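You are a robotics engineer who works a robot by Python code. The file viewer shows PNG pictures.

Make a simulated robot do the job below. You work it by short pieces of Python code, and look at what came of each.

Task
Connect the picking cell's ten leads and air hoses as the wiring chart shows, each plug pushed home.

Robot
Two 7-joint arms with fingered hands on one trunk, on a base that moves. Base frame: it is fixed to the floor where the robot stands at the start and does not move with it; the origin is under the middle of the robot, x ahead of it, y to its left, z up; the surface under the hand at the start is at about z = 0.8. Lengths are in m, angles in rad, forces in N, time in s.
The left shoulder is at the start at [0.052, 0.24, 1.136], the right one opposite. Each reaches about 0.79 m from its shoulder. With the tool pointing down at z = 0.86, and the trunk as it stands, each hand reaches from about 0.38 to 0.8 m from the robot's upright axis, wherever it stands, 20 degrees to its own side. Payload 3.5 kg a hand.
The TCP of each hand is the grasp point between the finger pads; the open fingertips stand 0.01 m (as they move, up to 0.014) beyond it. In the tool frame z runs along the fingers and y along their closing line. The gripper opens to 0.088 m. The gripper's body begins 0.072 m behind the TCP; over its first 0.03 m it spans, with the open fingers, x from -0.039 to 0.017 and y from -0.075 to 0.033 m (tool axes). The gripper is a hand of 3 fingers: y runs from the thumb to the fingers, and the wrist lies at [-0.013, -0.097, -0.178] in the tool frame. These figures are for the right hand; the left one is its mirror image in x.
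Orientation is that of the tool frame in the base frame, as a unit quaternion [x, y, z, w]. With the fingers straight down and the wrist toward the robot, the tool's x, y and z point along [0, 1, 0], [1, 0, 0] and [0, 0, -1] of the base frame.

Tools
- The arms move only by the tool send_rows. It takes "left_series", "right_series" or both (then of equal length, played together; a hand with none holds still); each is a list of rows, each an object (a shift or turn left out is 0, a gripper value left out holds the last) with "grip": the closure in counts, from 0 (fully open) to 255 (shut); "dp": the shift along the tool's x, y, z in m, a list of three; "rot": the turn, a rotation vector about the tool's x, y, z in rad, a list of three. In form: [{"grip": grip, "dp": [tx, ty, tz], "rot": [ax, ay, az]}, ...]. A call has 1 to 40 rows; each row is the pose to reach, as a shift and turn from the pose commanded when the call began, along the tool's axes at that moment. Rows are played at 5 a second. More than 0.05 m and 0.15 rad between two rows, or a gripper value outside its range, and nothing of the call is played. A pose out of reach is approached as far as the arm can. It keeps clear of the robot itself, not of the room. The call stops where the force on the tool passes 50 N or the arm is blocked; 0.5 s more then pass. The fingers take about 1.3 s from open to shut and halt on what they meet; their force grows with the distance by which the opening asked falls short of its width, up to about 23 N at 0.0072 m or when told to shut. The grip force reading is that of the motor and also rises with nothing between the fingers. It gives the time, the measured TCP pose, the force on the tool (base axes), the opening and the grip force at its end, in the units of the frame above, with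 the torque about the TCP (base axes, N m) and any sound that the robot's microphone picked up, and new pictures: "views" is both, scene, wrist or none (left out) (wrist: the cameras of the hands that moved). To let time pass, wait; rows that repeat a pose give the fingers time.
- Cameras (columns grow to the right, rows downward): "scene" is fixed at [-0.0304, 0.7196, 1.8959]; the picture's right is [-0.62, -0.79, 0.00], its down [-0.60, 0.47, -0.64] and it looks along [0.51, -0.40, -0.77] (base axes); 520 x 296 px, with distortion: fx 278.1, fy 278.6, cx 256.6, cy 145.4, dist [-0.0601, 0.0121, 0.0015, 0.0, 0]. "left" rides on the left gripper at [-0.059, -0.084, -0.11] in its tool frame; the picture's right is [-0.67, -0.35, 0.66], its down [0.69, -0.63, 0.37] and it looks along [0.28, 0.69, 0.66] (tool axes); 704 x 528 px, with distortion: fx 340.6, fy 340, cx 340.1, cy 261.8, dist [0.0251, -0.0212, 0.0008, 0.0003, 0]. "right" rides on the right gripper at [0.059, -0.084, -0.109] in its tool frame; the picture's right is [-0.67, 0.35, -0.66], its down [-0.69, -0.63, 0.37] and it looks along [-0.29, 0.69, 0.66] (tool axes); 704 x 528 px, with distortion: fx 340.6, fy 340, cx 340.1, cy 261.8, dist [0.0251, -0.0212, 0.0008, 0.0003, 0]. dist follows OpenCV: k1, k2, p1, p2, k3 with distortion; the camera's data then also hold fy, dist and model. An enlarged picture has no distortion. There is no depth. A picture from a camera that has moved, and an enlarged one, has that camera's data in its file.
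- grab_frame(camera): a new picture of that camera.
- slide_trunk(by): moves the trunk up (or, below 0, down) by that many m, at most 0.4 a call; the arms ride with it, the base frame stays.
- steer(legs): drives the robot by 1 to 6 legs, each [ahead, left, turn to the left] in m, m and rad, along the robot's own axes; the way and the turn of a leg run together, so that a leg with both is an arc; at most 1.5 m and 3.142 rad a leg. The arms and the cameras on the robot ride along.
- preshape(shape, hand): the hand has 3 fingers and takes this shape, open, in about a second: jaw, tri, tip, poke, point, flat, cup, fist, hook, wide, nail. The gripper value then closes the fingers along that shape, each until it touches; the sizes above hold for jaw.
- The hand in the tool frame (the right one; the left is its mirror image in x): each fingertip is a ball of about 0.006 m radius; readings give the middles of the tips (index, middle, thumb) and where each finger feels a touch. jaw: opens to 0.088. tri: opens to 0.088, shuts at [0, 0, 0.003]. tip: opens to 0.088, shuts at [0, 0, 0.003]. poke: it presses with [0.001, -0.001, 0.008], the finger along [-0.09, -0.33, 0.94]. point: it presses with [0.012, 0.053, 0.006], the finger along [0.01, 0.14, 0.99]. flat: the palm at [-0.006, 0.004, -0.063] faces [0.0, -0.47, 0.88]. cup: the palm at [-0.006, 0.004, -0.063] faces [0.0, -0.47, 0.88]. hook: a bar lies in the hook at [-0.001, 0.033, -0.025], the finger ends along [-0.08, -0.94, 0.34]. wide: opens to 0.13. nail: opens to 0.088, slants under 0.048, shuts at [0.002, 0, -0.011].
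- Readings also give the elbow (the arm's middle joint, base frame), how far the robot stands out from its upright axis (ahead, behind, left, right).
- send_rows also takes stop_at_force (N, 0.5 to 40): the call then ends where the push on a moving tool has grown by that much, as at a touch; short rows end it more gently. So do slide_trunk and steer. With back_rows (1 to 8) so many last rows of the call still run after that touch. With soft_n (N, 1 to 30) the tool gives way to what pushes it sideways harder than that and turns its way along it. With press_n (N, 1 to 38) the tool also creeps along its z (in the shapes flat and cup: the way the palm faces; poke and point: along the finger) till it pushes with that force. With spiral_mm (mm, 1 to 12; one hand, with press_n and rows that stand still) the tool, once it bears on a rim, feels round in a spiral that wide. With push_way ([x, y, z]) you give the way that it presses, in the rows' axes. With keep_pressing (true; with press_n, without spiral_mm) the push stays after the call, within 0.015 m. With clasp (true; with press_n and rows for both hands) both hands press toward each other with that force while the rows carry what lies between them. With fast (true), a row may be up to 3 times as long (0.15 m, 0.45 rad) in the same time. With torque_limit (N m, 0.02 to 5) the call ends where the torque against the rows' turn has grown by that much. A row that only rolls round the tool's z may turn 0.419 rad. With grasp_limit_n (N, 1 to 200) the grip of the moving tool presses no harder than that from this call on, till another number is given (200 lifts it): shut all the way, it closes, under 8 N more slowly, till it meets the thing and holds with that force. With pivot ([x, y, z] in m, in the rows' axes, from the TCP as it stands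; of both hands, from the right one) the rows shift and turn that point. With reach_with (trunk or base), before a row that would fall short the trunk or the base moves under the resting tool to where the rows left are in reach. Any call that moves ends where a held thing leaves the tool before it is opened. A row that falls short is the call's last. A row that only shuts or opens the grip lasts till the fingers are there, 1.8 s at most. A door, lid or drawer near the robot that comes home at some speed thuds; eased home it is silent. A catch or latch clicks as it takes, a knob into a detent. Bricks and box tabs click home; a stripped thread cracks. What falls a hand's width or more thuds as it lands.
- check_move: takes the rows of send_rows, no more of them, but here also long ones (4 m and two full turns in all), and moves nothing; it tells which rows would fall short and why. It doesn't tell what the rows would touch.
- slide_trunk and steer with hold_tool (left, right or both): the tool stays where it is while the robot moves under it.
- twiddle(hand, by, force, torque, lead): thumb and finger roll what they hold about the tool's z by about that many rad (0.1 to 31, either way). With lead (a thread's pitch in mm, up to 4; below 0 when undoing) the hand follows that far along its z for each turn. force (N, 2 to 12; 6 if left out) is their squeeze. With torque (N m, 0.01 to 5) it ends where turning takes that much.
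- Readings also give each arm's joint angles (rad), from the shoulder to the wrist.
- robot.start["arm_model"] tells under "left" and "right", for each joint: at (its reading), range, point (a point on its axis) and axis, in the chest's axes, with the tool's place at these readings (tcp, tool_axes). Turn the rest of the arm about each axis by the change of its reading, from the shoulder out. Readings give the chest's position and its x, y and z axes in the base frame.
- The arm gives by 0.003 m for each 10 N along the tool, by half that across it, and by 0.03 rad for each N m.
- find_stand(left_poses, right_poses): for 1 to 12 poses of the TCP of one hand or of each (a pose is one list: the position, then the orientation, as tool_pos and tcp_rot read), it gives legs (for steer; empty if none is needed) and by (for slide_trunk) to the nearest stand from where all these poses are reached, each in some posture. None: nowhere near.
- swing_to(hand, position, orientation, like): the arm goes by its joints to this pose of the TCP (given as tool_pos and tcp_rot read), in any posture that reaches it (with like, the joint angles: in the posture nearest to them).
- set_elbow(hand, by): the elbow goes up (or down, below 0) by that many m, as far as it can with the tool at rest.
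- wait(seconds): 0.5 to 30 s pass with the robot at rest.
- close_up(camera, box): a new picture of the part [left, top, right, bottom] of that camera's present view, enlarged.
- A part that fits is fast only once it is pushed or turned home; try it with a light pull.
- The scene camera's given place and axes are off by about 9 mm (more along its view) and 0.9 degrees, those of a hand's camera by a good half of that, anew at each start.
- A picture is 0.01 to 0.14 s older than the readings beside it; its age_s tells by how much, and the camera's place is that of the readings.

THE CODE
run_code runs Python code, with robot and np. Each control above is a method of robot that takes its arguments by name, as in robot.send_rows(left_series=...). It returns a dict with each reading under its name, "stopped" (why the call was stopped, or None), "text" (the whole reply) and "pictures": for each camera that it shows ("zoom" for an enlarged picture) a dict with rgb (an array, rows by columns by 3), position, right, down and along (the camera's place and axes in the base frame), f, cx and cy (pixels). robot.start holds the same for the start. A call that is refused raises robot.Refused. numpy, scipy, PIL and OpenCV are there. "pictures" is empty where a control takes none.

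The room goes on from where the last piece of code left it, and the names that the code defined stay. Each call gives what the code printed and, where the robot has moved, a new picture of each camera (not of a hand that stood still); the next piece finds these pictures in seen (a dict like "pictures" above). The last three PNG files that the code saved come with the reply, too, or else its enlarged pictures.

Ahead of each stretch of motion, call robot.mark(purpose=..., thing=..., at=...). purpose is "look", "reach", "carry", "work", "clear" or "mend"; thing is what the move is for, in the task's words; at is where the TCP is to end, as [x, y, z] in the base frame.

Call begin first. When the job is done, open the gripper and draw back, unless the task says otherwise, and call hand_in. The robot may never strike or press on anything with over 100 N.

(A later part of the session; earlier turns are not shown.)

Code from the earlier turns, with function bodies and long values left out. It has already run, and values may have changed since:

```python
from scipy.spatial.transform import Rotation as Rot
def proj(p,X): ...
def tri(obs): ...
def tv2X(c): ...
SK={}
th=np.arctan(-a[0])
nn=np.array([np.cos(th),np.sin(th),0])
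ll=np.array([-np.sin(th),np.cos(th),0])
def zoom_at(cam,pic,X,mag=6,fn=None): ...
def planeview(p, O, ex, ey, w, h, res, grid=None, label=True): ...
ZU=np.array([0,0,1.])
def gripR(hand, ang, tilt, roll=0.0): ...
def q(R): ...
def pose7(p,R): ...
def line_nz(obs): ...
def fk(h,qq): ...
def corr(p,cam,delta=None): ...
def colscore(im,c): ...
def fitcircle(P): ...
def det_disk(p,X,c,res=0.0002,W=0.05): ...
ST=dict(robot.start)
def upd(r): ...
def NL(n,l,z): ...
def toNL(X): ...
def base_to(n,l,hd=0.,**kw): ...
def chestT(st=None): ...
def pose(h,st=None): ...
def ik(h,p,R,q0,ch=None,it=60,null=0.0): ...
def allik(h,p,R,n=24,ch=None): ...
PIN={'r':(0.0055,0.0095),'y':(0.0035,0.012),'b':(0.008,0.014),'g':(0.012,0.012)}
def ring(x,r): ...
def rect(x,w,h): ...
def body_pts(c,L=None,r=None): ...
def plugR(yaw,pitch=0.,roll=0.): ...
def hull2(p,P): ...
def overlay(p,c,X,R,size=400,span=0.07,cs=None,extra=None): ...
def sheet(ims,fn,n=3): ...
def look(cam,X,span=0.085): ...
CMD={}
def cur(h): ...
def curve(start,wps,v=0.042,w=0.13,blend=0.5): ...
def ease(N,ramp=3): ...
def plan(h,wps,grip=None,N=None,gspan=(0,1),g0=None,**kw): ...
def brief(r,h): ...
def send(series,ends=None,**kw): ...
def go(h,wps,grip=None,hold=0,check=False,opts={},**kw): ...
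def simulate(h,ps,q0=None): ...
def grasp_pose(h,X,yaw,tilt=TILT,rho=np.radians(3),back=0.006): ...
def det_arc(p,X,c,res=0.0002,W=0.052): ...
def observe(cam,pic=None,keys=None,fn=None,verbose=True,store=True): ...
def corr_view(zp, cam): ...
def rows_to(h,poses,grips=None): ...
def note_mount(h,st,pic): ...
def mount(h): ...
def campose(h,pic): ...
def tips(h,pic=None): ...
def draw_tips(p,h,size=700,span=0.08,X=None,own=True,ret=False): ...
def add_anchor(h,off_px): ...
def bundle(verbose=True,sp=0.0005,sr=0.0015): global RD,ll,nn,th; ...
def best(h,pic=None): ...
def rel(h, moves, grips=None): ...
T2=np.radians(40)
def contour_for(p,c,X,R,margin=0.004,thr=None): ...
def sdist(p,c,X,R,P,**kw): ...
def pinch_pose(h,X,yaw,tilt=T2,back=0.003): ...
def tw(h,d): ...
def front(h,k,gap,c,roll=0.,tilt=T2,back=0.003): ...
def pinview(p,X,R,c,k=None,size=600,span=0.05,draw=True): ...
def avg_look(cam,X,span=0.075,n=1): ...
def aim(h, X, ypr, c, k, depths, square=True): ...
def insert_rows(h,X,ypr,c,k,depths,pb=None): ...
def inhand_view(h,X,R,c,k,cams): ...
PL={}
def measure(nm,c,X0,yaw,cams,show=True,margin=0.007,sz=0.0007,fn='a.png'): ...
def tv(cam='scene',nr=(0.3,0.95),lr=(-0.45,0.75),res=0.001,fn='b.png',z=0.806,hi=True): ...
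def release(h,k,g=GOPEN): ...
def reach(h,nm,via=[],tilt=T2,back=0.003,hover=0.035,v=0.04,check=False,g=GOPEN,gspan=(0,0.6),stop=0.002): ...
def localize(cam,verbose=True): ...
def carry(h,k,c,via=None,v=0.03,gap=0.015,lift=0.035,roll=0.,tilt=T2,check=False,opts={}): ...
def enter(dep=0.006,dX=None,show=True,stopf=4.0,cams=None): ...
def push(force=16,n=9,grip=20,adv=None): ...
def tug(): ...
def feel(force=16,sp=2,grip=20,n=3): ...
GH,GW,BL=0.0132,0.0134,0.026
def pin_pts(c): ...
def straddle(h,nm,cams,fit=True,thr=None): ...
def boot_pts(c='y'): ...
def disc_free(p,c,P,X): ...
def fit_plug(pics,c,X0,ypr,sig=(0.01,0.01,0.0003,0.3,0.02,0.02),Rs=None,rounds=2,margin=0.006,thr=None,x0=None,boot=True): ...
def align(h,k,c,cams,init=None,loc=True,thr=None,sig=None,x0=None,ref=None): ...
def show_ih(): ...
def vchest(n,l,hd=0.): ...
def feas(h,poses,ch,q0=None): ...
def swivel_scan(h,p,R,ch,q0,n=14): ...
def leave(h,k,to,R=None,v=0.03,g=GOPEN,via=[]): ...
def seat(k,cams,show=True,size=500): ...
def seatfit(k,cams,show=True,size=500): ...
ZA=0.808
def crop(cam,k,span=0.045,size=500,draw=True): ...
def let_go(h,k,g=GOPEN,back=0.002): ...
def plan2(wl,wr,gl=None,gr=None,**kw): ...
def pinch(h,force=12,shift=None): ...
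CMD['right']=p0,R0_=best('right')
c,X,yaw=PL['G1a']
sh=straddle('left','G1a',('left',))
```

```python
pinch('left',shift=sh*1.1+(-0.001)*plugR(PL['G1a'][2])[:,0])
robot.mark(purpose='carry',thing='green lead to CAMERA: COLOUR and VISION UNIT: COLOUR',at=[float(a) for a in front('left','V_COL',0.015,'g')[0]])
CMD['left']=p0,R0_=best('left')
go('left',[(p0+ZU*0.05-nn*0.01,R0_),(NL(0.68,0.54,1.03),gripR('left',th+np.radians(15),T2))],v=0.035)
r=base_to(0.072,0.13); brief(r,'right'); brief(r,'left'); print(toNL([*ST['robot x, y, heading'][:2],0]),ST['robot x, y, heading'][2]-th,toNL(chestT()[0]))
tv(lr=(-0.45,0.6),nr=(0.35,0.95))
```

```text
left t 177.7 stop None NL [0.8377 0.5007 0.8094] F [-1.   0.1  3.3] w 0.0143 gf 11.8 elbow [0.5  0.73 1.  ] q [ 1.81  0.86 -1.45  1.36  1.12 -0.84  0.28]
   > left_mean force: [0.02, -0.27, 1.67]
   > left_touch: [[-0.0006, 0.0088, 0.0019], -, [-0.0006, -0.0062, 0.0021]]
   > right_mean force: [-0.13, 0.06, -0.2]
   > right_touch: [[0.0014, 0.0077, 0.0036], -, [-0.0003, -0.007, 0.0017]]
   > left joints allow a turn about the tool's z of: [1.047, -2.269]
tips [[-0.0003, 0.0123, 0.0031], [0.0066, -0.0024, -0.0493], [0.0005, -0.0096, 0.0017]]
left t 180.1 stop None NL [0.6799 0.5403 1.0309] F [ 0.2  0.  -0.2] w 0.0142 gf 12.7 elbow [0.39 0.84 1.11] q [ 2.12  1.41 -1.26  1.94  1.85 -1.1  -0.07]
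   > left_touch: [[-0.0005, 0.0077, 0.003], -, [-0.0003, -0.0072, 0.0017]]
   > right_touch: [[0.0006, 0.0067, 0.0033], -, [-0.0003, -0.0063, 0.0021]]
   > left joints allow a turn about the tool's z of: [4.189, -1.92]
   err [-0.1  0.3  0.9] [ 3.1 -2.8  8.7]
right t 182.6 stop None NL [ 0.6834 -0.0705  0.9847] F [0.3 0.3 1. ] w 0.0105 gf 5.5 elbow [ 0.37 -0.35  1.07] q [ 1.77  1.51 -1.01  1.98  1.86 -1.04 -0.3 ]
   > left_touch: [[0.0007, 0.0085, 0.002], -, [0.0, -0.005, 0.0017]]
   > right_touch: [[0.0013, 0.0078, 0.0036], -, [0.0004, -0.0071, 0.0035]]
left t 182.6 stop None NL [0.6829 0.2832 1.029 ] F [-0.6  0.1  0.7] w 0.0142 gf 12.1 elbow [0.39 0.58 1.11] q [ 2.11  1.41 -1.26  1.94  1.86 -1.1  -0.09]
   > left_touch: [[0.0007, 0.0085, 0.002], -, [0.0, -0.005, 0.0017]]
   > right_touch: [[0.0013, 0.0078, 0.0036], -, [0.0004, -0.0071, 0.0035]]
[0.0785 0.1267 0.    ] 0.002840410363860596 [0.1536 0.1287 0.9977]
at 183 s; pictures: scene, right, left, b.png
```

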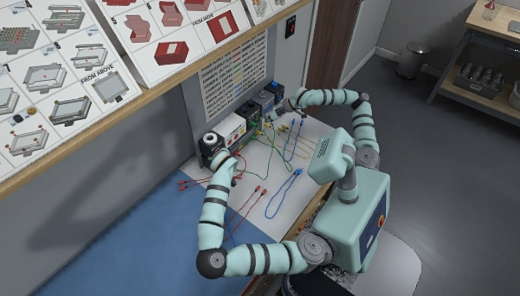

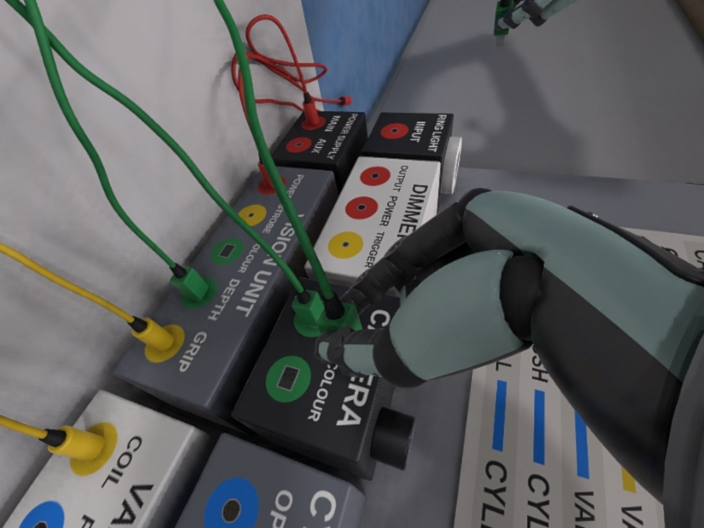

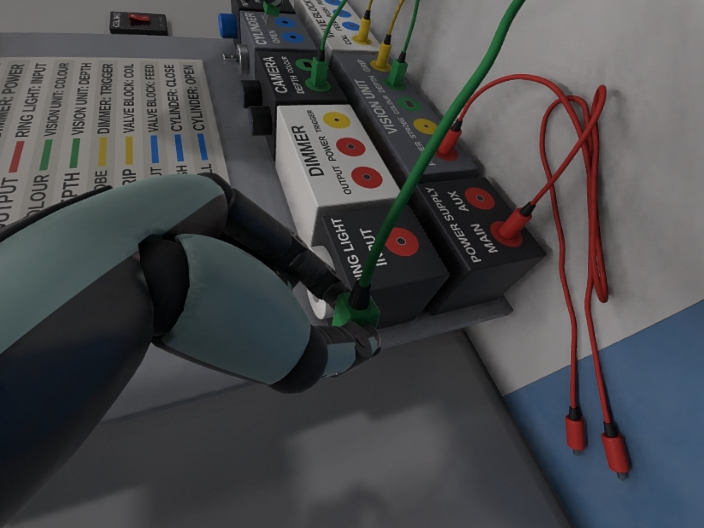

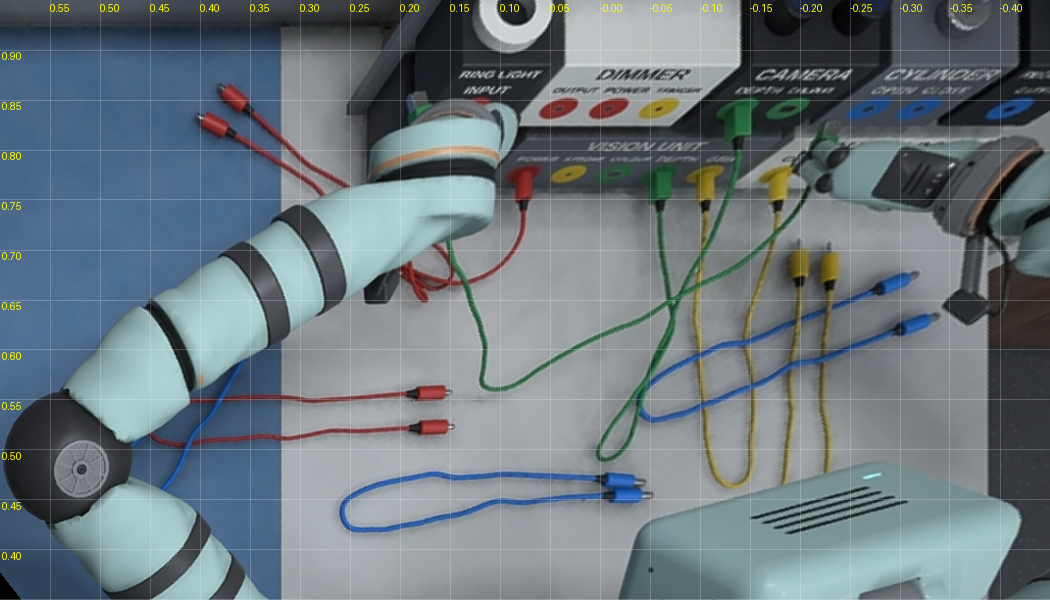

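```python
localize('right'); localize('left')
def inhand(h,c,cams,yaw,pitch=0.,sigp=0.2,fn='a.png',tiltback=0.004):
    p,R=best(h); X0=p+plugR(yaw,pitch)[:,0]*tiltback
    pics=[(cm,avg_look(cm,X0,0.075,3 if cm=='scene' else 1) if look(cm,X0) is not None else None) for cm in cams]; pics=[corr_view(a,cm) for cm,a in pics if a is not None]
    X,ypr,cs=fit_plug(pics,c,X0,(yaw,pitch,0),sig=(0.003,0.002,0.002,0.05,sigp,0.05 if c=='g' else 0.01),Rs=plugR(yaw),rounds=3,margin=0.0035); Rp=plugR(*ypr)
    print(h,'centre in tool',np.round((X-p)@R*1000,1),'ypr',np.round(np.degrees(ypr-np.array([yaw,0,0])),1))
    sheet([overlay(a,c,X,Rp,500,0.06,cs=cc) for a,cc in zip(pics,cs)],fn); return (X-p)@R,R.T@Rp
HR=inhand('right','g',('right','scene','left'),th-np.radians(12),np.radians(12))
HL=inhand('left','g',('left','right'),th+np.radians(15),np.radians(5),fn='b.png')
```

```text
localize right ['RL_IN', 'PS_MAIN', 'PS_AUX', 'D_OUT', 'D_POW', 'D_TRIG', 'V_POW', 'V_STR', 'V_COL', 'V_DEP', 'V_GRIP', 'C_DEP', 'C_COL', 'B_COIL', 'Y_OPEN'] [ 0.8  0.8 -0.2  0.8 -0.2  0.6] cost 6.0
localize left ['RL_IN', 'PS_MAIN', 'PS_AUX', 'D_OUT', 'D_POW', 'D_TRIG', 'V_POW', 'V_STR', 'V_COL', 'V_DEP', 'V_GRIP', 'C_DEP', 'C_COL', 'B_COIL', 'B_FEED', 'B_PUSH', 'Y_OPEN', 'Y_CLOSE'] [-0.8  0.6 -0.3  2.5  0.7 -0.5] cost 6.4
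right centre in tool [-3.2 -0.5  3. ] ypr [-1.5 10.4  1.1]
left centre in tool [1.9 0.6 3.6] ypr [0.5 3.7 2.3]
at 183 s; pictures: a.png, b.png
```

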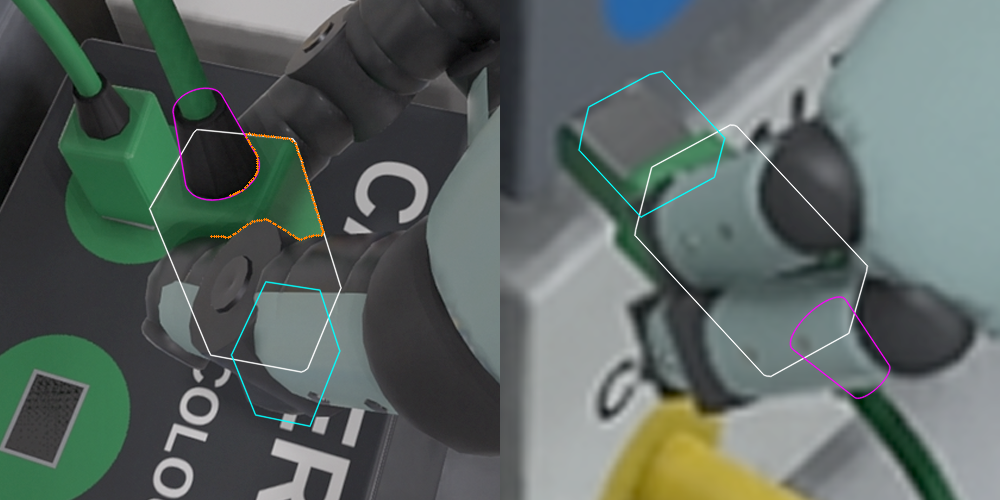

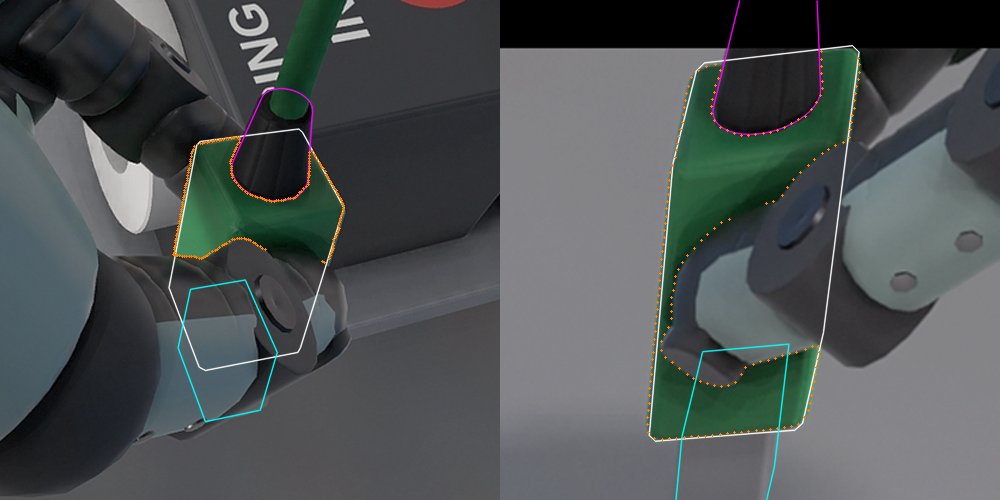

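```python
def front_ih(k,c,ih,gap=0.015,roll=0.):
    R=plugR(th,0,roll)@ih[1].T; X=SK[k]-nn*(gap+PIN[c][1]+BL/2); return X-R@ih[0],R
pf,Rf=front_ih('C_COL','g',HR)
robot.mark(purpose='carry',thing='green lead plug to CAMERA: COLOUR',at=[float(a) for a in pf])
CMD['right']=best('right'); go('right',[(pf,Rf)],v=0.02)
def align_ih(h,k,c,cams,ih,**kw):
    p,R=best(h); Rp=R@ih[1]; e=Rot.from_matrix(Rp).as_euler('ZYX'); align(h,k,c,cams,init=(p+R@ih[0],(e[0],-e[1],e[2] if c=='g' else 0.)),**kw)
align_ih('right','C_COL','g',('right','scene','left'),HR)
```

```text
right t 184.6 stop None NL [ 0.7124 -0.078   0.9396] F [ 0.  -0.6  0.1] w 0.0112 gf 5.4 elbow [ 0.4  -0.34  1.04] q [ 1.68  1.37 -0.99  1.66  2.28 -1.19 -0.78]
   > left_touch: [[0.0005, 0.0085, 0.0025], -, [-0.0006, -0.0045, 0.0023]]
   > right_touch: [[0.0009, 0.0067, 0.0025], -, [0.0005, -0.0077, 0.0031]]
   > right joints allow a turn about the tool's z of: [2.443, -3.665]
   err [1.  0.1 0.2] [ 1.5 -4.9 -1. ]
localize right ['RL_IN', 'PS_MAIN', 'PS_AUX', 'D_OUT', 'D_POW', 'V_POW', 'V_STR', 'V_COL', 'V_DEP', 'V_GRIP', 'C_COL', 'B_COIL'] [ 0.2  0.2 -0.3  0.4  0.3 -1.6] cost 4.5
localize left ['RL_IN', 'PS_MAIN', 'PS_AUX', 'D_OUT', 'D_POW', 'D_TRIG', 'V_POW', 'V_STR', 'V_COL', 'V_DEP', 'V_GRIP', 'C_DEP', 'C_COL', 'B_COIL', 'B_FEED', 'B_PUSH', 'Y_OPEN'] [-0.7  0.7 -0.5  2.6  0.5 -0.5] cost 6.9
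in hand: centre-TCP [ 5.6  0.1 -2.3] ypr [ 0.7  0.6 -2.6] tip-socket [-13.    0.3  -1.1]
at 185 s; pictures: scene, right, a.png
```

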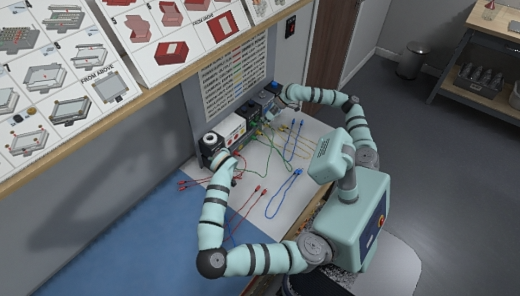

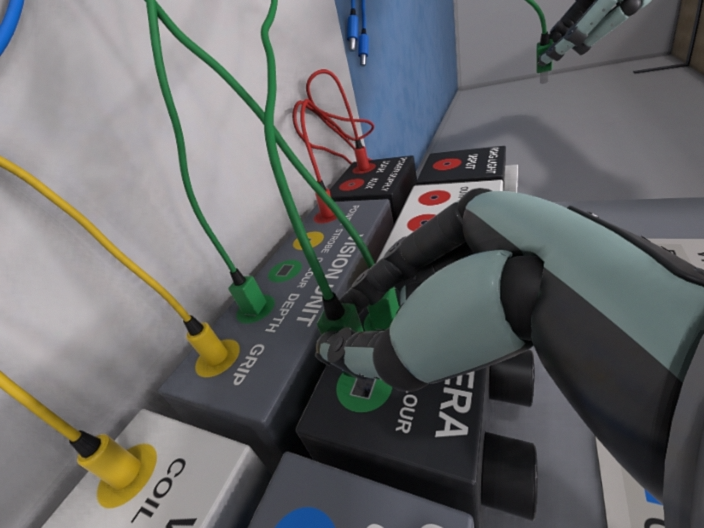

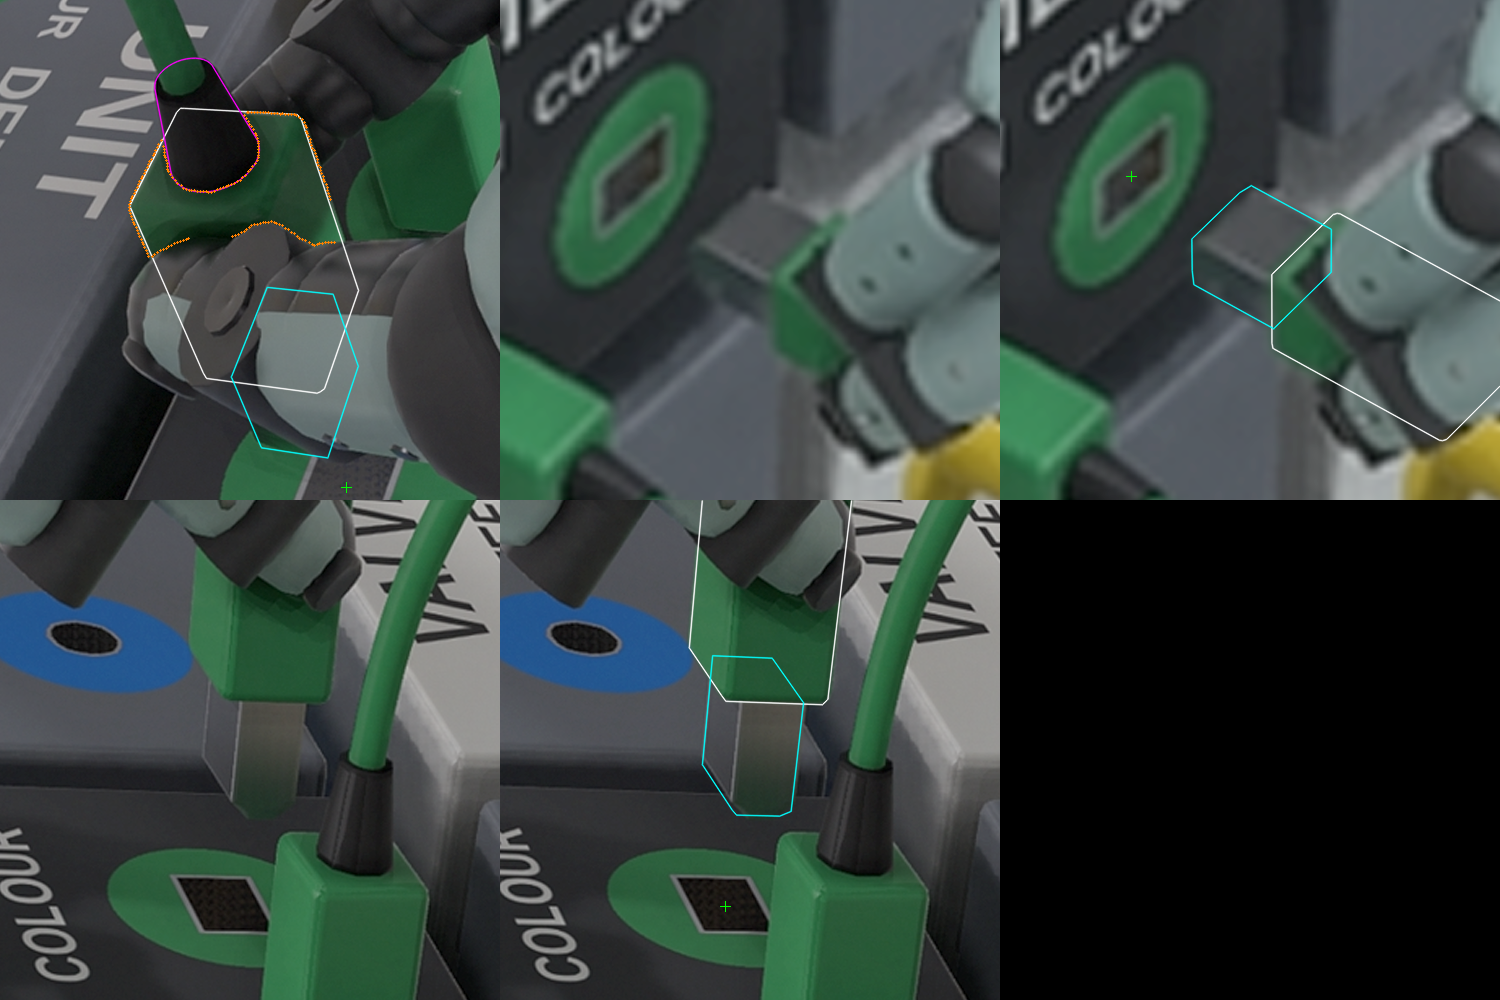

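```python
enter(dep=0.007,cams=('left','scene'))
```

```text
right t 187.7 stop stopped in row 10 (right hand): the force on the tool changed by as much as was asked; the commanded pose now lies on the row's line, as far along as the tool got NL [ 0.7293 -0.0781  0.9423] F [-1.7 -0.4  0.2] w 0.0107 gf 11.6 elbow [ 0.41 -0.33  1.04] q [ 1.67  1.32 -0.98  1.56  2.33 -1.21 -0.83]
   > left_touch: [[0.0005, 0.0088, 0.003], -, [-0.0004, -0.0043, 0.0013]]
   > right_touch: [[0.0002, 0.0066, 0.0039], -, [-0.0001, -0.0071, 0.0018]]
   > right joints allow a turn about the tool's z of: [2.443, -3.491]
   > stopped in row 10 (right hand): the force on the tool changed by as much as was asked; the commanded pose now lies on the row's line, as far along as the tool got
tip now [ 5.4 -0.6  1.3] tips [0.0001, 0.0103, 0.0029] [0.0006, -0.0109, 0.0019]
at 188 s; pictures: scene, right, a.png
```

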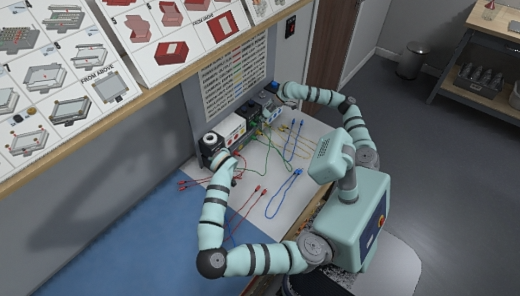

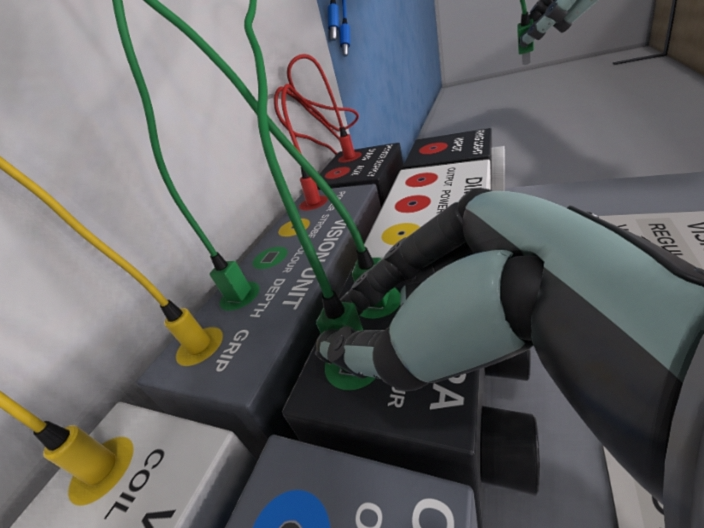

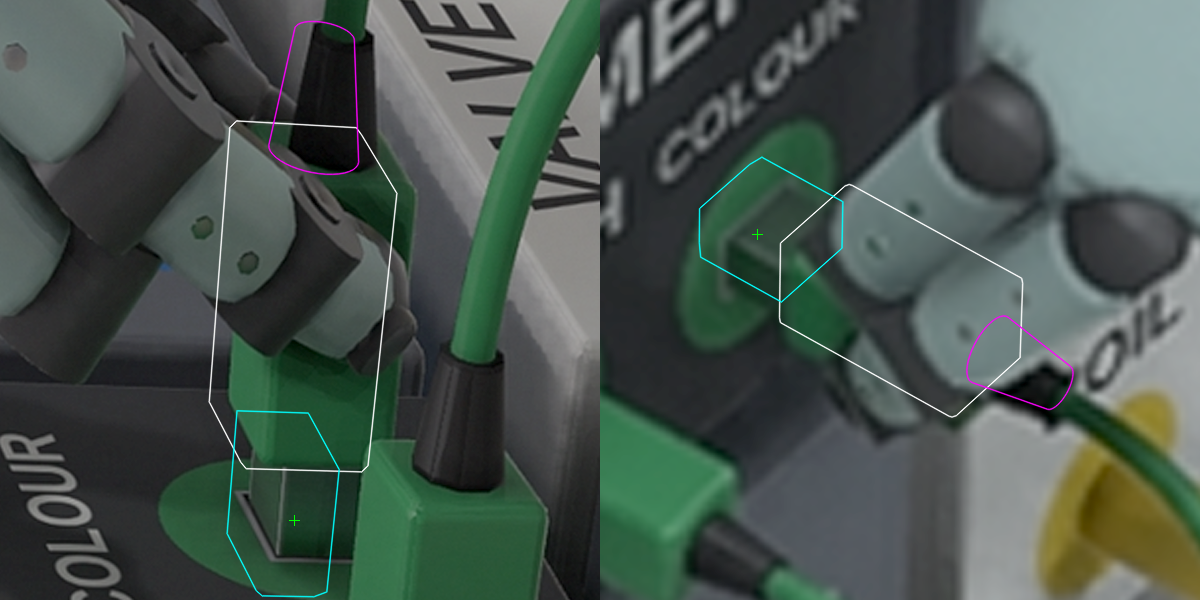

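```python
ok=push(force=17,n=9,grip=18); print(ok)
sheet([crop('left','C_COL'),crop('scene','C_COL')],'a.png')
```

```text
right t 189.8 stop None NL [ 0.7405 -0.0788  0.9424] F [-8.6 -0.8  0.4] w 0.0099 gf 17.8 elbow [ 0.42 -0.32  1.04] q [ 1.68  1.28 -0.98  1.49  2.34 -1.24 -0.84]
   > left_mean force: [-0.06, 0.09, -0.36]
   > left_touch: [[-0.0005, 0.0088, 0.0034], -, [0.0006, -0.0045, 0.0025]]
   > right_mean force: [-10.26, -2.6, -0.27]
   > right_touch: [[0.0022, 0.0075, 0.0029], -, [0.0018, -0.0072, 0.002]]
   > right joints allow a turn about the tool's z of: [2.443, -3.491]
   > heard: snap
TCP to face 16.2 tips [0.0028, 0.0098, 0.0032] [0.0021, -0.01, 0.0025]
True
at 191 s; pictures: scene, right, a.png
```

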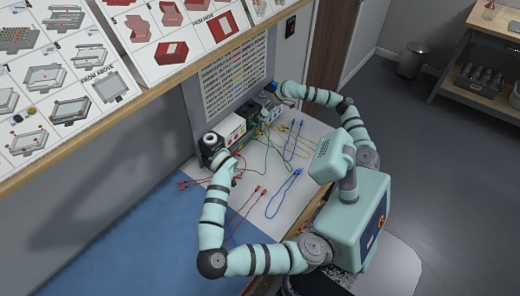

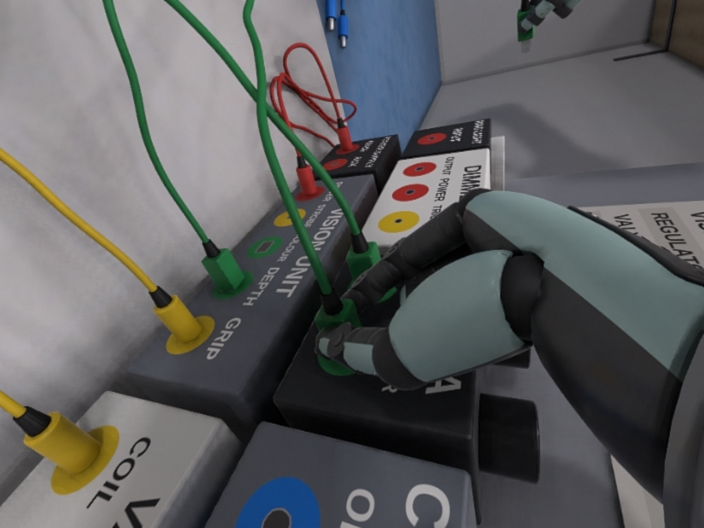

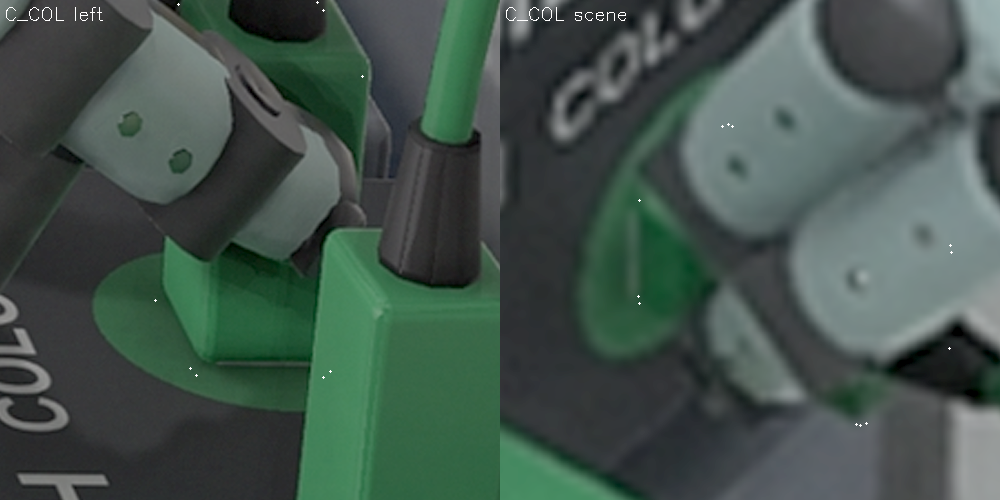

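```python
let_go('right','C_COL')
CMD['left']=pl,Rl=best('left'); CMD['right']=pr,Rr=best('right')
pf,Rf=front_ih('V_COL','g',HL)
wl=[(NL(0.685,0.10,0.93),Rf),(pf-nn*0.012+ZU*0.012+ll*0.008,Rf),(pf,Rf)]
wr=[(NL(0.705,-0.135,0.972),Rr),(NL(0.685,-0.198,0.90),gripR('right',th-np.radians(3),T2))]
ser,ends,psl,psr=plan2(wl,wr,v=0.03); print(len(psl),robot.check_move(left_series=ser['left'],right_series=ser['right'])['text'].split('\n')[0],simulate('left',psl),simulate('right',psr))
robot.mark(purpose='carry',thing='green lead plug to VISION UNIT: COLOUR',at=[float(a) for a in pf])
send(ser,ends)
align_ih('left','V_COL','g',('left','right'),HL)
```

```text
right t 193.5 stop None NL [ 0.7284 -0.0794  0.9635] F [-0.3 -0.   0.5] w 0.0224 gf 0.0 elbow [ 0.41 -0.32  1.05] q [ 1.72  1.32 -0.97  1.54  2.36 -1.27 -0.79]
   > left_touch: [[-0.0021, 0.0094, 0.0025], -, [-0.001, -0.0046, 0.0023]]
   > right joints allow a turn about the tool's z of: [2.443, -3.491]
13 every row is in reach (array([ 1.8976,  0.5637, -1.3826,  1.4722,  1.3357, -0.7775, -0.0214]), np.float64(0.00011979569052299211), array([0.5167, 0.3802, 1.0112])) (array([ 1.2683,  1.7144, -0.8555,  1.7962,  2.4041, -0.8341, -1.2916]), np.float64(6.045036037627759e-05), array([ 0.3063, -0.3893,  1.0453]))
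left t 196.7 stop None NL [0.7117 0.0071 0.8402] F [ 1.1  0.3 -0.2] w 0.0128 gf 12.0 elbow [0.51 0.38 1.01] q [ 1.88  0.56 -1.36  1.48  1.32 -0.8  -0.01]
   > left_touch: [[-0.0021, 0.0078, 0.003], -, [-0.0017, -0.0063, 0.0015]]
   > left joints allow a turn about the tool's z of: [1.396, -2.269]
   > right joints allow a turn about the tool's z of: [0.524, -3.491]
   err [-0.3 -1.1  0.1] [-0.1 -1.8  3.6]
right t 196.7 stop None NL [ 0.6851 -0.1975  0.9008] F [-0.3  0.3  0.6] w 0.0224 gf 0.0 elbow [ 0.3  -0.39  1.05] q [ 1.22  1.72 -0.81  1.81  2.4  -0.83 -1.29]
   > left_touch: [[-0.0021, 0.0078, 0.003], -, [-0.0017, -0.0063, 0.0015]]
   > left joints allow a turn about the tool's z of: [1.396, -2.269]
   > right joints allow a turn about the tool's z of: [0.524, -3.491]
   err [0.1 0.5 0.8] [ 4.7 -2.  -3.3]
localize left ['D_TRIG', 'V_STR', 'V_COL', 'B_COIL', 'B_FEED', 'B_PUSH', 'B_PULL', 'R_OUT'] [-0.7 -0.3 -0.1  1.6  0.2 -0.4] cost 2.9
localize right ['RL_IN', 'D_OUT', 'D_POW', 'V_STR', 'V_COL', 'V_DEP', 'V_GRIP', 'B_COIL', 'B_FEED', 'B_PUSH', 'Y_CLOSE'] [ 0.   0.5  0.9 -1.1 -0.3  0.1] cost 4.2
in hand: centre-TCP [ 2.6 -1.1 -3.1] ypr [-0.2 -0.3 -1. ] tip-socket [-16.4  -1.5  -1.6]
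at 197 s; pictures: scene, right, left, a.png
```

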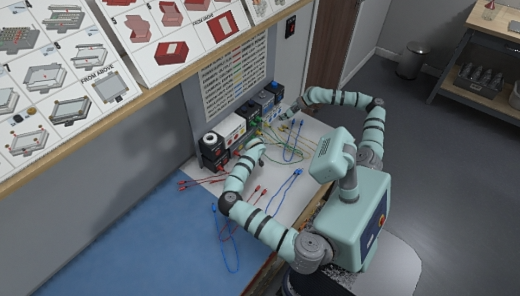

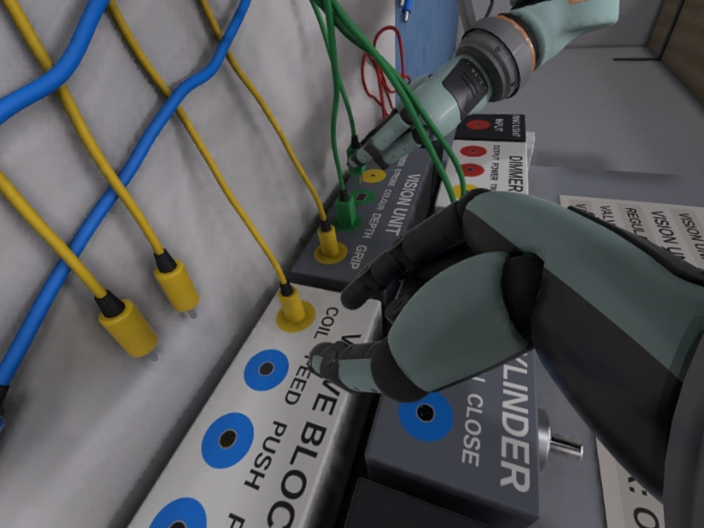

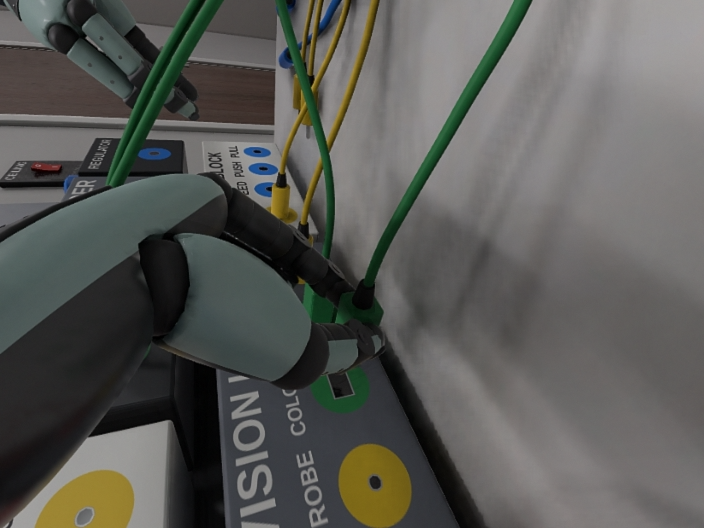

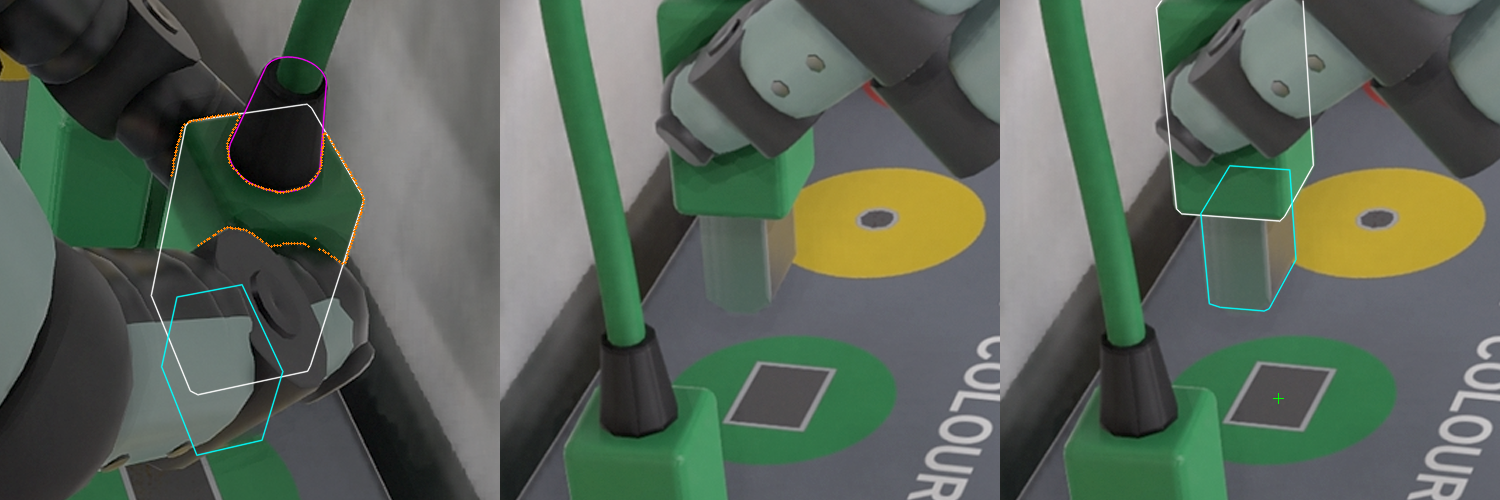

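```python
enter(dep=0.007)
```

```text
left t 199.3 stop stopped in row 10 (left hand): the force on the tool changed by as much as was asked; the commanded pose now lies on the row's line, as far along as the tool got NL [0.7325 0.0082 0.8424] F [-2.1 -1.2 -0.3] w 0.0133 gf 11.5 elbow [0.51 0.37 1.01] q [ 1.89  0.53 -1.36  1.38  1.4  -0.79 -0.14]
   > left_touch: [[-0.0007, 0.0081, 0.0033], -, [-0.0004, -0.0065, 0.0026]]
   > left joints allow a turn about the tool's z of: [1.047, -2.269]
   > stopped in row 10 (left hand): the force on the tool changed by as much as was asked; the commanded pose now lies on the row's line, as far along as the tool got
tip now [ 3.8 -0.6  0.3] tips [0.0, 0.0105, 0.003] [-0.0019, -0.0098, 0.0012]
at 199 s; pictures: scene, left, a.png
```

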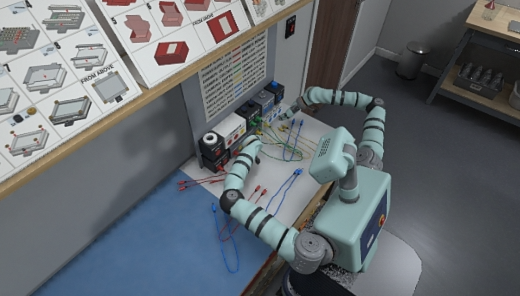

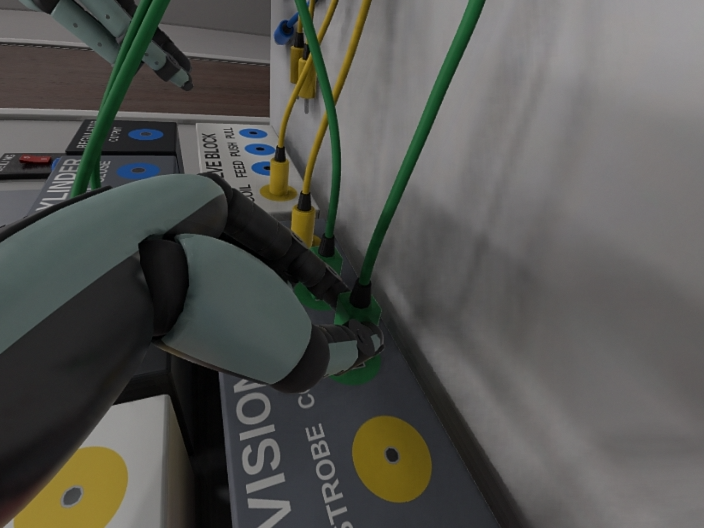

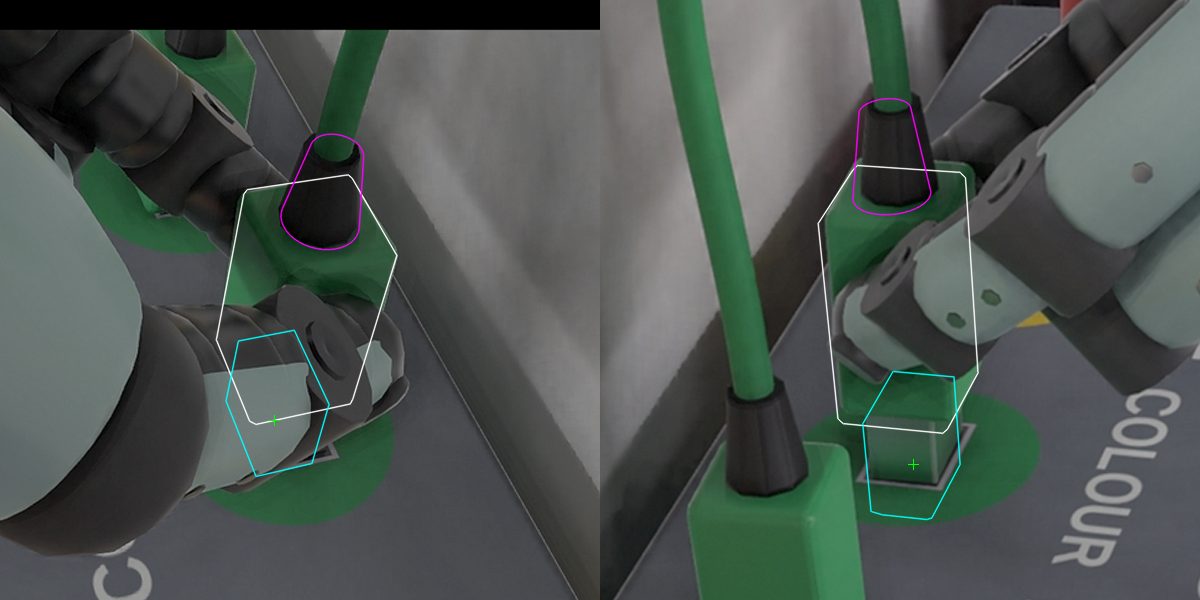

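```python
ok=push(force=17,n=9,grip=18); print(ok)
localize('right'); sheet([crop('right','V_COL'),crop('right','V_POW')],'a.png'); tv(lr=(-0.45,0.6),nr=(0.35,0.95))
```

```text
left t 201.5 stop None NL [0.7403 0.0079 0.8428] F [-14.9   1.2   0.2] w 0.0131 gf 18.4 elbow [0.51 0.37 1.01] q [ 1.88  0.51 -1.35  1.31  1.45 -0.78 -0.22]
   > left_mean force: [-14.74, -3.33, 0.02]
   > left_touch: [[-0.001, 0.0086, 0.0022], -, [-0.0041, -0.0066, 0.0018]]
   > right_mean force: [-0.03, -0.28, 0.28]
   > left joints allow a turn about the tool's z of: [1.047, -2.269]
TCP to face 16.3 tips [-0.0009, 0.0115, 0.0037] [-0.0041, -0.0094, 0.0021]
False
localize right ['PS_AUX', 'D_OUT', 'D_POW', 'V_COL', 'V_DEP', 'V_GRIP', 'B_COIL', 'B_FEED', 'B_PUSH', 'Y_CLOSE'] [-1.  -0.8 -0.   1.2 -0.3  0. ] cost 4.3
at 202 s; pictures: scene, left, a.png, b.png
```

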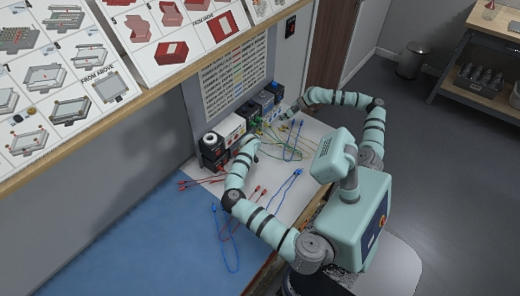

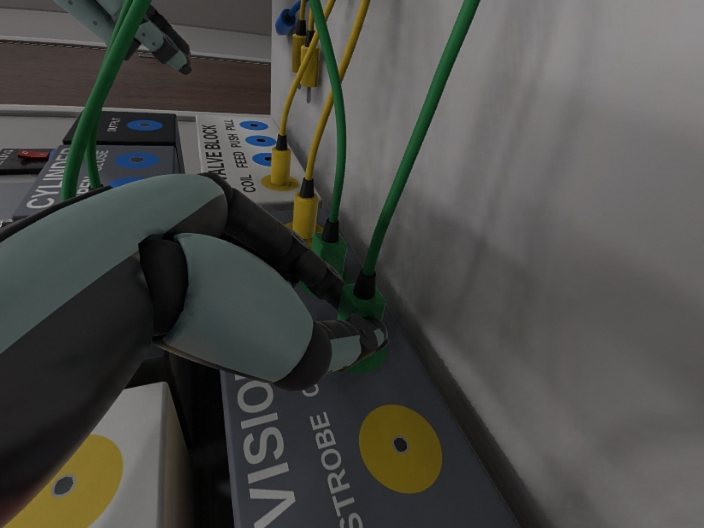

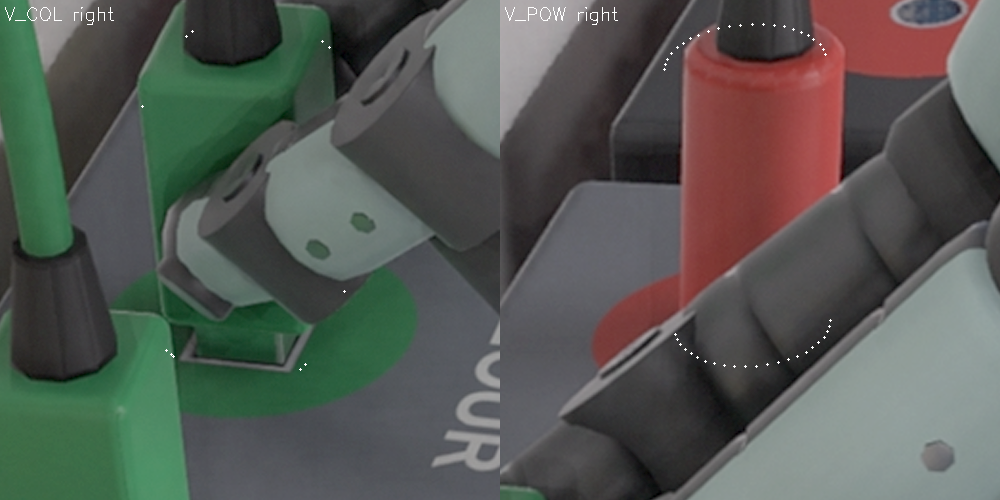

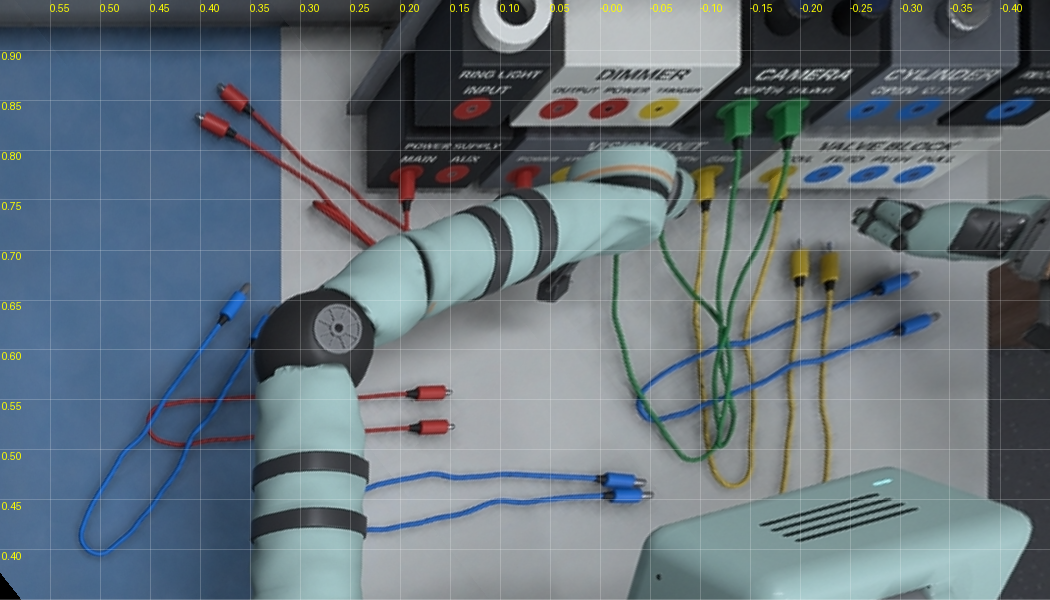

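```python
ok=push(force=22,n=7,grip=23,adv=0.001); print(ok)
localize('right'); sheet([crop('right','V_COL',0.06),crop('left','V_COL',0.06)],'a.png')
```

```text
left t 203.2 stop None NL [0.7474 0.0074 0.8425] F [-16.2   2.    0.6] w 0.0123 gf 23.0 elbow [0.52 0.36 1.01] q [ 1.88  0.49 -1.34  1.27  1.48 -0.78 -0.27]
   > left_mean force: [-17.36, -2.39, -0.08]
   > left_touch: [[-0.0018, 0.0074, 0.0019], -, [-0.0048, -0.0064, 0.0017]]
   > right_mean force: [0.21, 0.17, -0.21]
   > left joints allow a turn about the tool's z of: [0.873, -2.269]
   > heard: snap
TCP to face 9.4 tips [-0.001, 0.0102, 0.0024] [-0.0048, -0.0085, 0.0016]
True
localize right ['PS_MAIN', 'PS_AUX', 'D_OUT', 'D_POW', 'V_POW', 'V_COL', 'V_DEP', 'V_GRIP', 'B_COIL', 'B_FEED', 'B_PUSH', 'Y_CLOSE'] [-1.1 -0.6  0.1  1.3 -0.5  0.4] cost 4.8
at 203 s; pictures: scene, left, a.png
```

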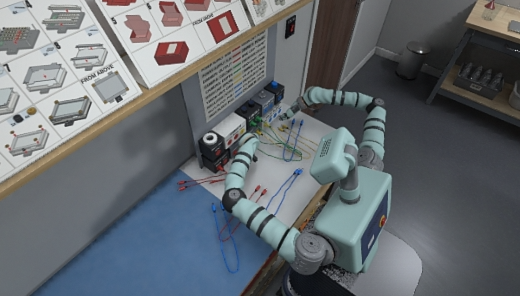

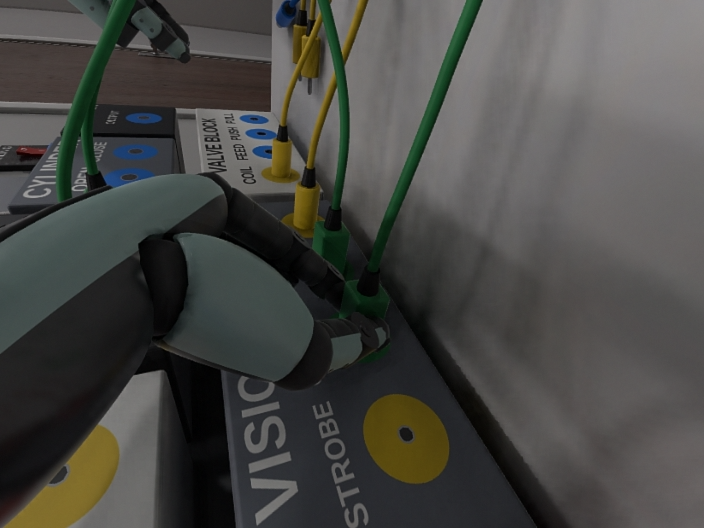

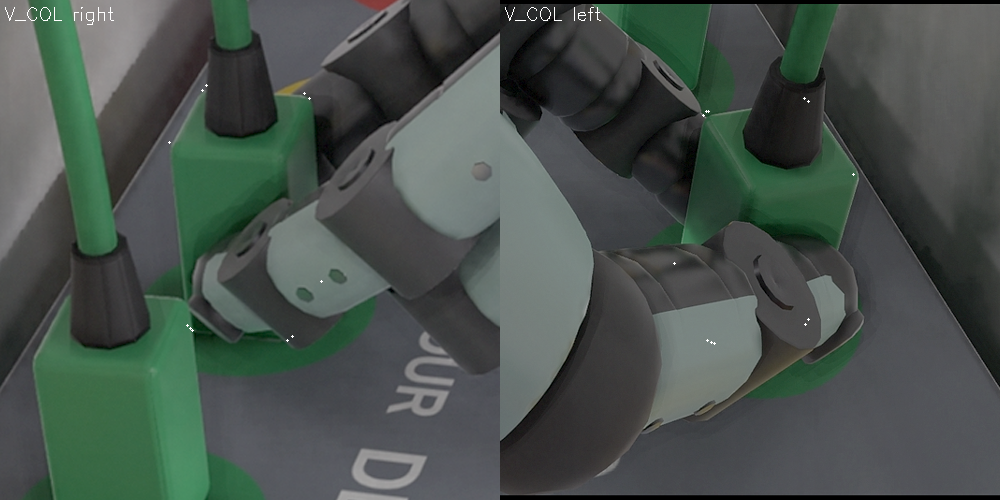

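```python
let_go('left','V_COL',back=0.004)
robot.mark(purpose='mend',thing='red lead plug in VISION UNIT: POWER',at=[float(a) for a in SK['V_POW']-nn*0.018])
Rv=gripR('left',th,T2); pv=SK['V_POW']-nn*0.0185+ZU*0.0032+ll*0.001
CMD['left']=best('left'); go('left',[(pv+ZU*0.028-nn*0.012,Rv),(pv,Rv)],v=0.018)
localize('right'); localize('left')
ims=[crop('right','V_POW',0.06),crop('left','V_POW',0.06),crop('right','V_COL',0.045)]; sheet(ims,'a.png')
seatfit('V_POW',('left','right'),show=False)
print(toNL(tips('left',corr_view(look('left',pv),'left'))-SK['V_POW'])*1 if False else [np.round(toNL(t-SK['V_POW'])*1000,1) for t in tips('left',look('left',pv))[[0,2]]])
```

```text
left t 204.7 stop None NL [0.7341 0.0102 0.8624] F [-0.2  0.3  0.9] w 0.0228 gf 0.2 elbow [0.51 0.37 1.02] q [ 1.92  0.54 -1.34  1.37  1.46 -0.82 -0.16]
   > left joints allow a turn about the tool's z of: [1.047, -2.269]
left t 206.8 stop None NL [0.7388 0.0976 0.841 ] F [ 0.3  0.  -0.5] w 0.0244 gf 0.0 elbow [0.5  0.45 1.01] q [ 1.8   0.78 -1.33  1.6   1.35 -0.78 -0.17]
   > left joints allow a turn about the tool's z of: [4.014, -2.618]
   err [ 0.6  0.9 -0.5] [5.3 6.1 4.3]
localize right ['RL_IN', 'D_OUT', 'D_POW', 'V_POW', 'V_STR', 'V_COL', 'V_DEP', 'V_GRIP', 'B_COIL', 'B_FEED', 'B_PUSH', 'Y_CLOSE'] [-0.2  0.7 -0.3  0.2 -0.4 -0. ] cost 3.2
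localize left ['PS_AUX', 'D_OUT', 'V_STR', 'V_COL', 'V_DEP', 'V_GRIP', 'B_COIL', 'B_FEED', 'B_PUSH', 'B_PULL', 'Y_OPEN', 'Y_CLOSE', 'R_OUT'] [ 0.   0.   0.8  1.4 -1.2 -0.8] cost 4.2
V_POW shoulder - socket [-0.8  0.1  0.4] ypr [-1.5 -2.6  0. ]
[array([-16. , -14.9,   1.4]), array([-16.6,  20. ,   2. ])]
at 207 s; pictures: scene, left, a.png
```

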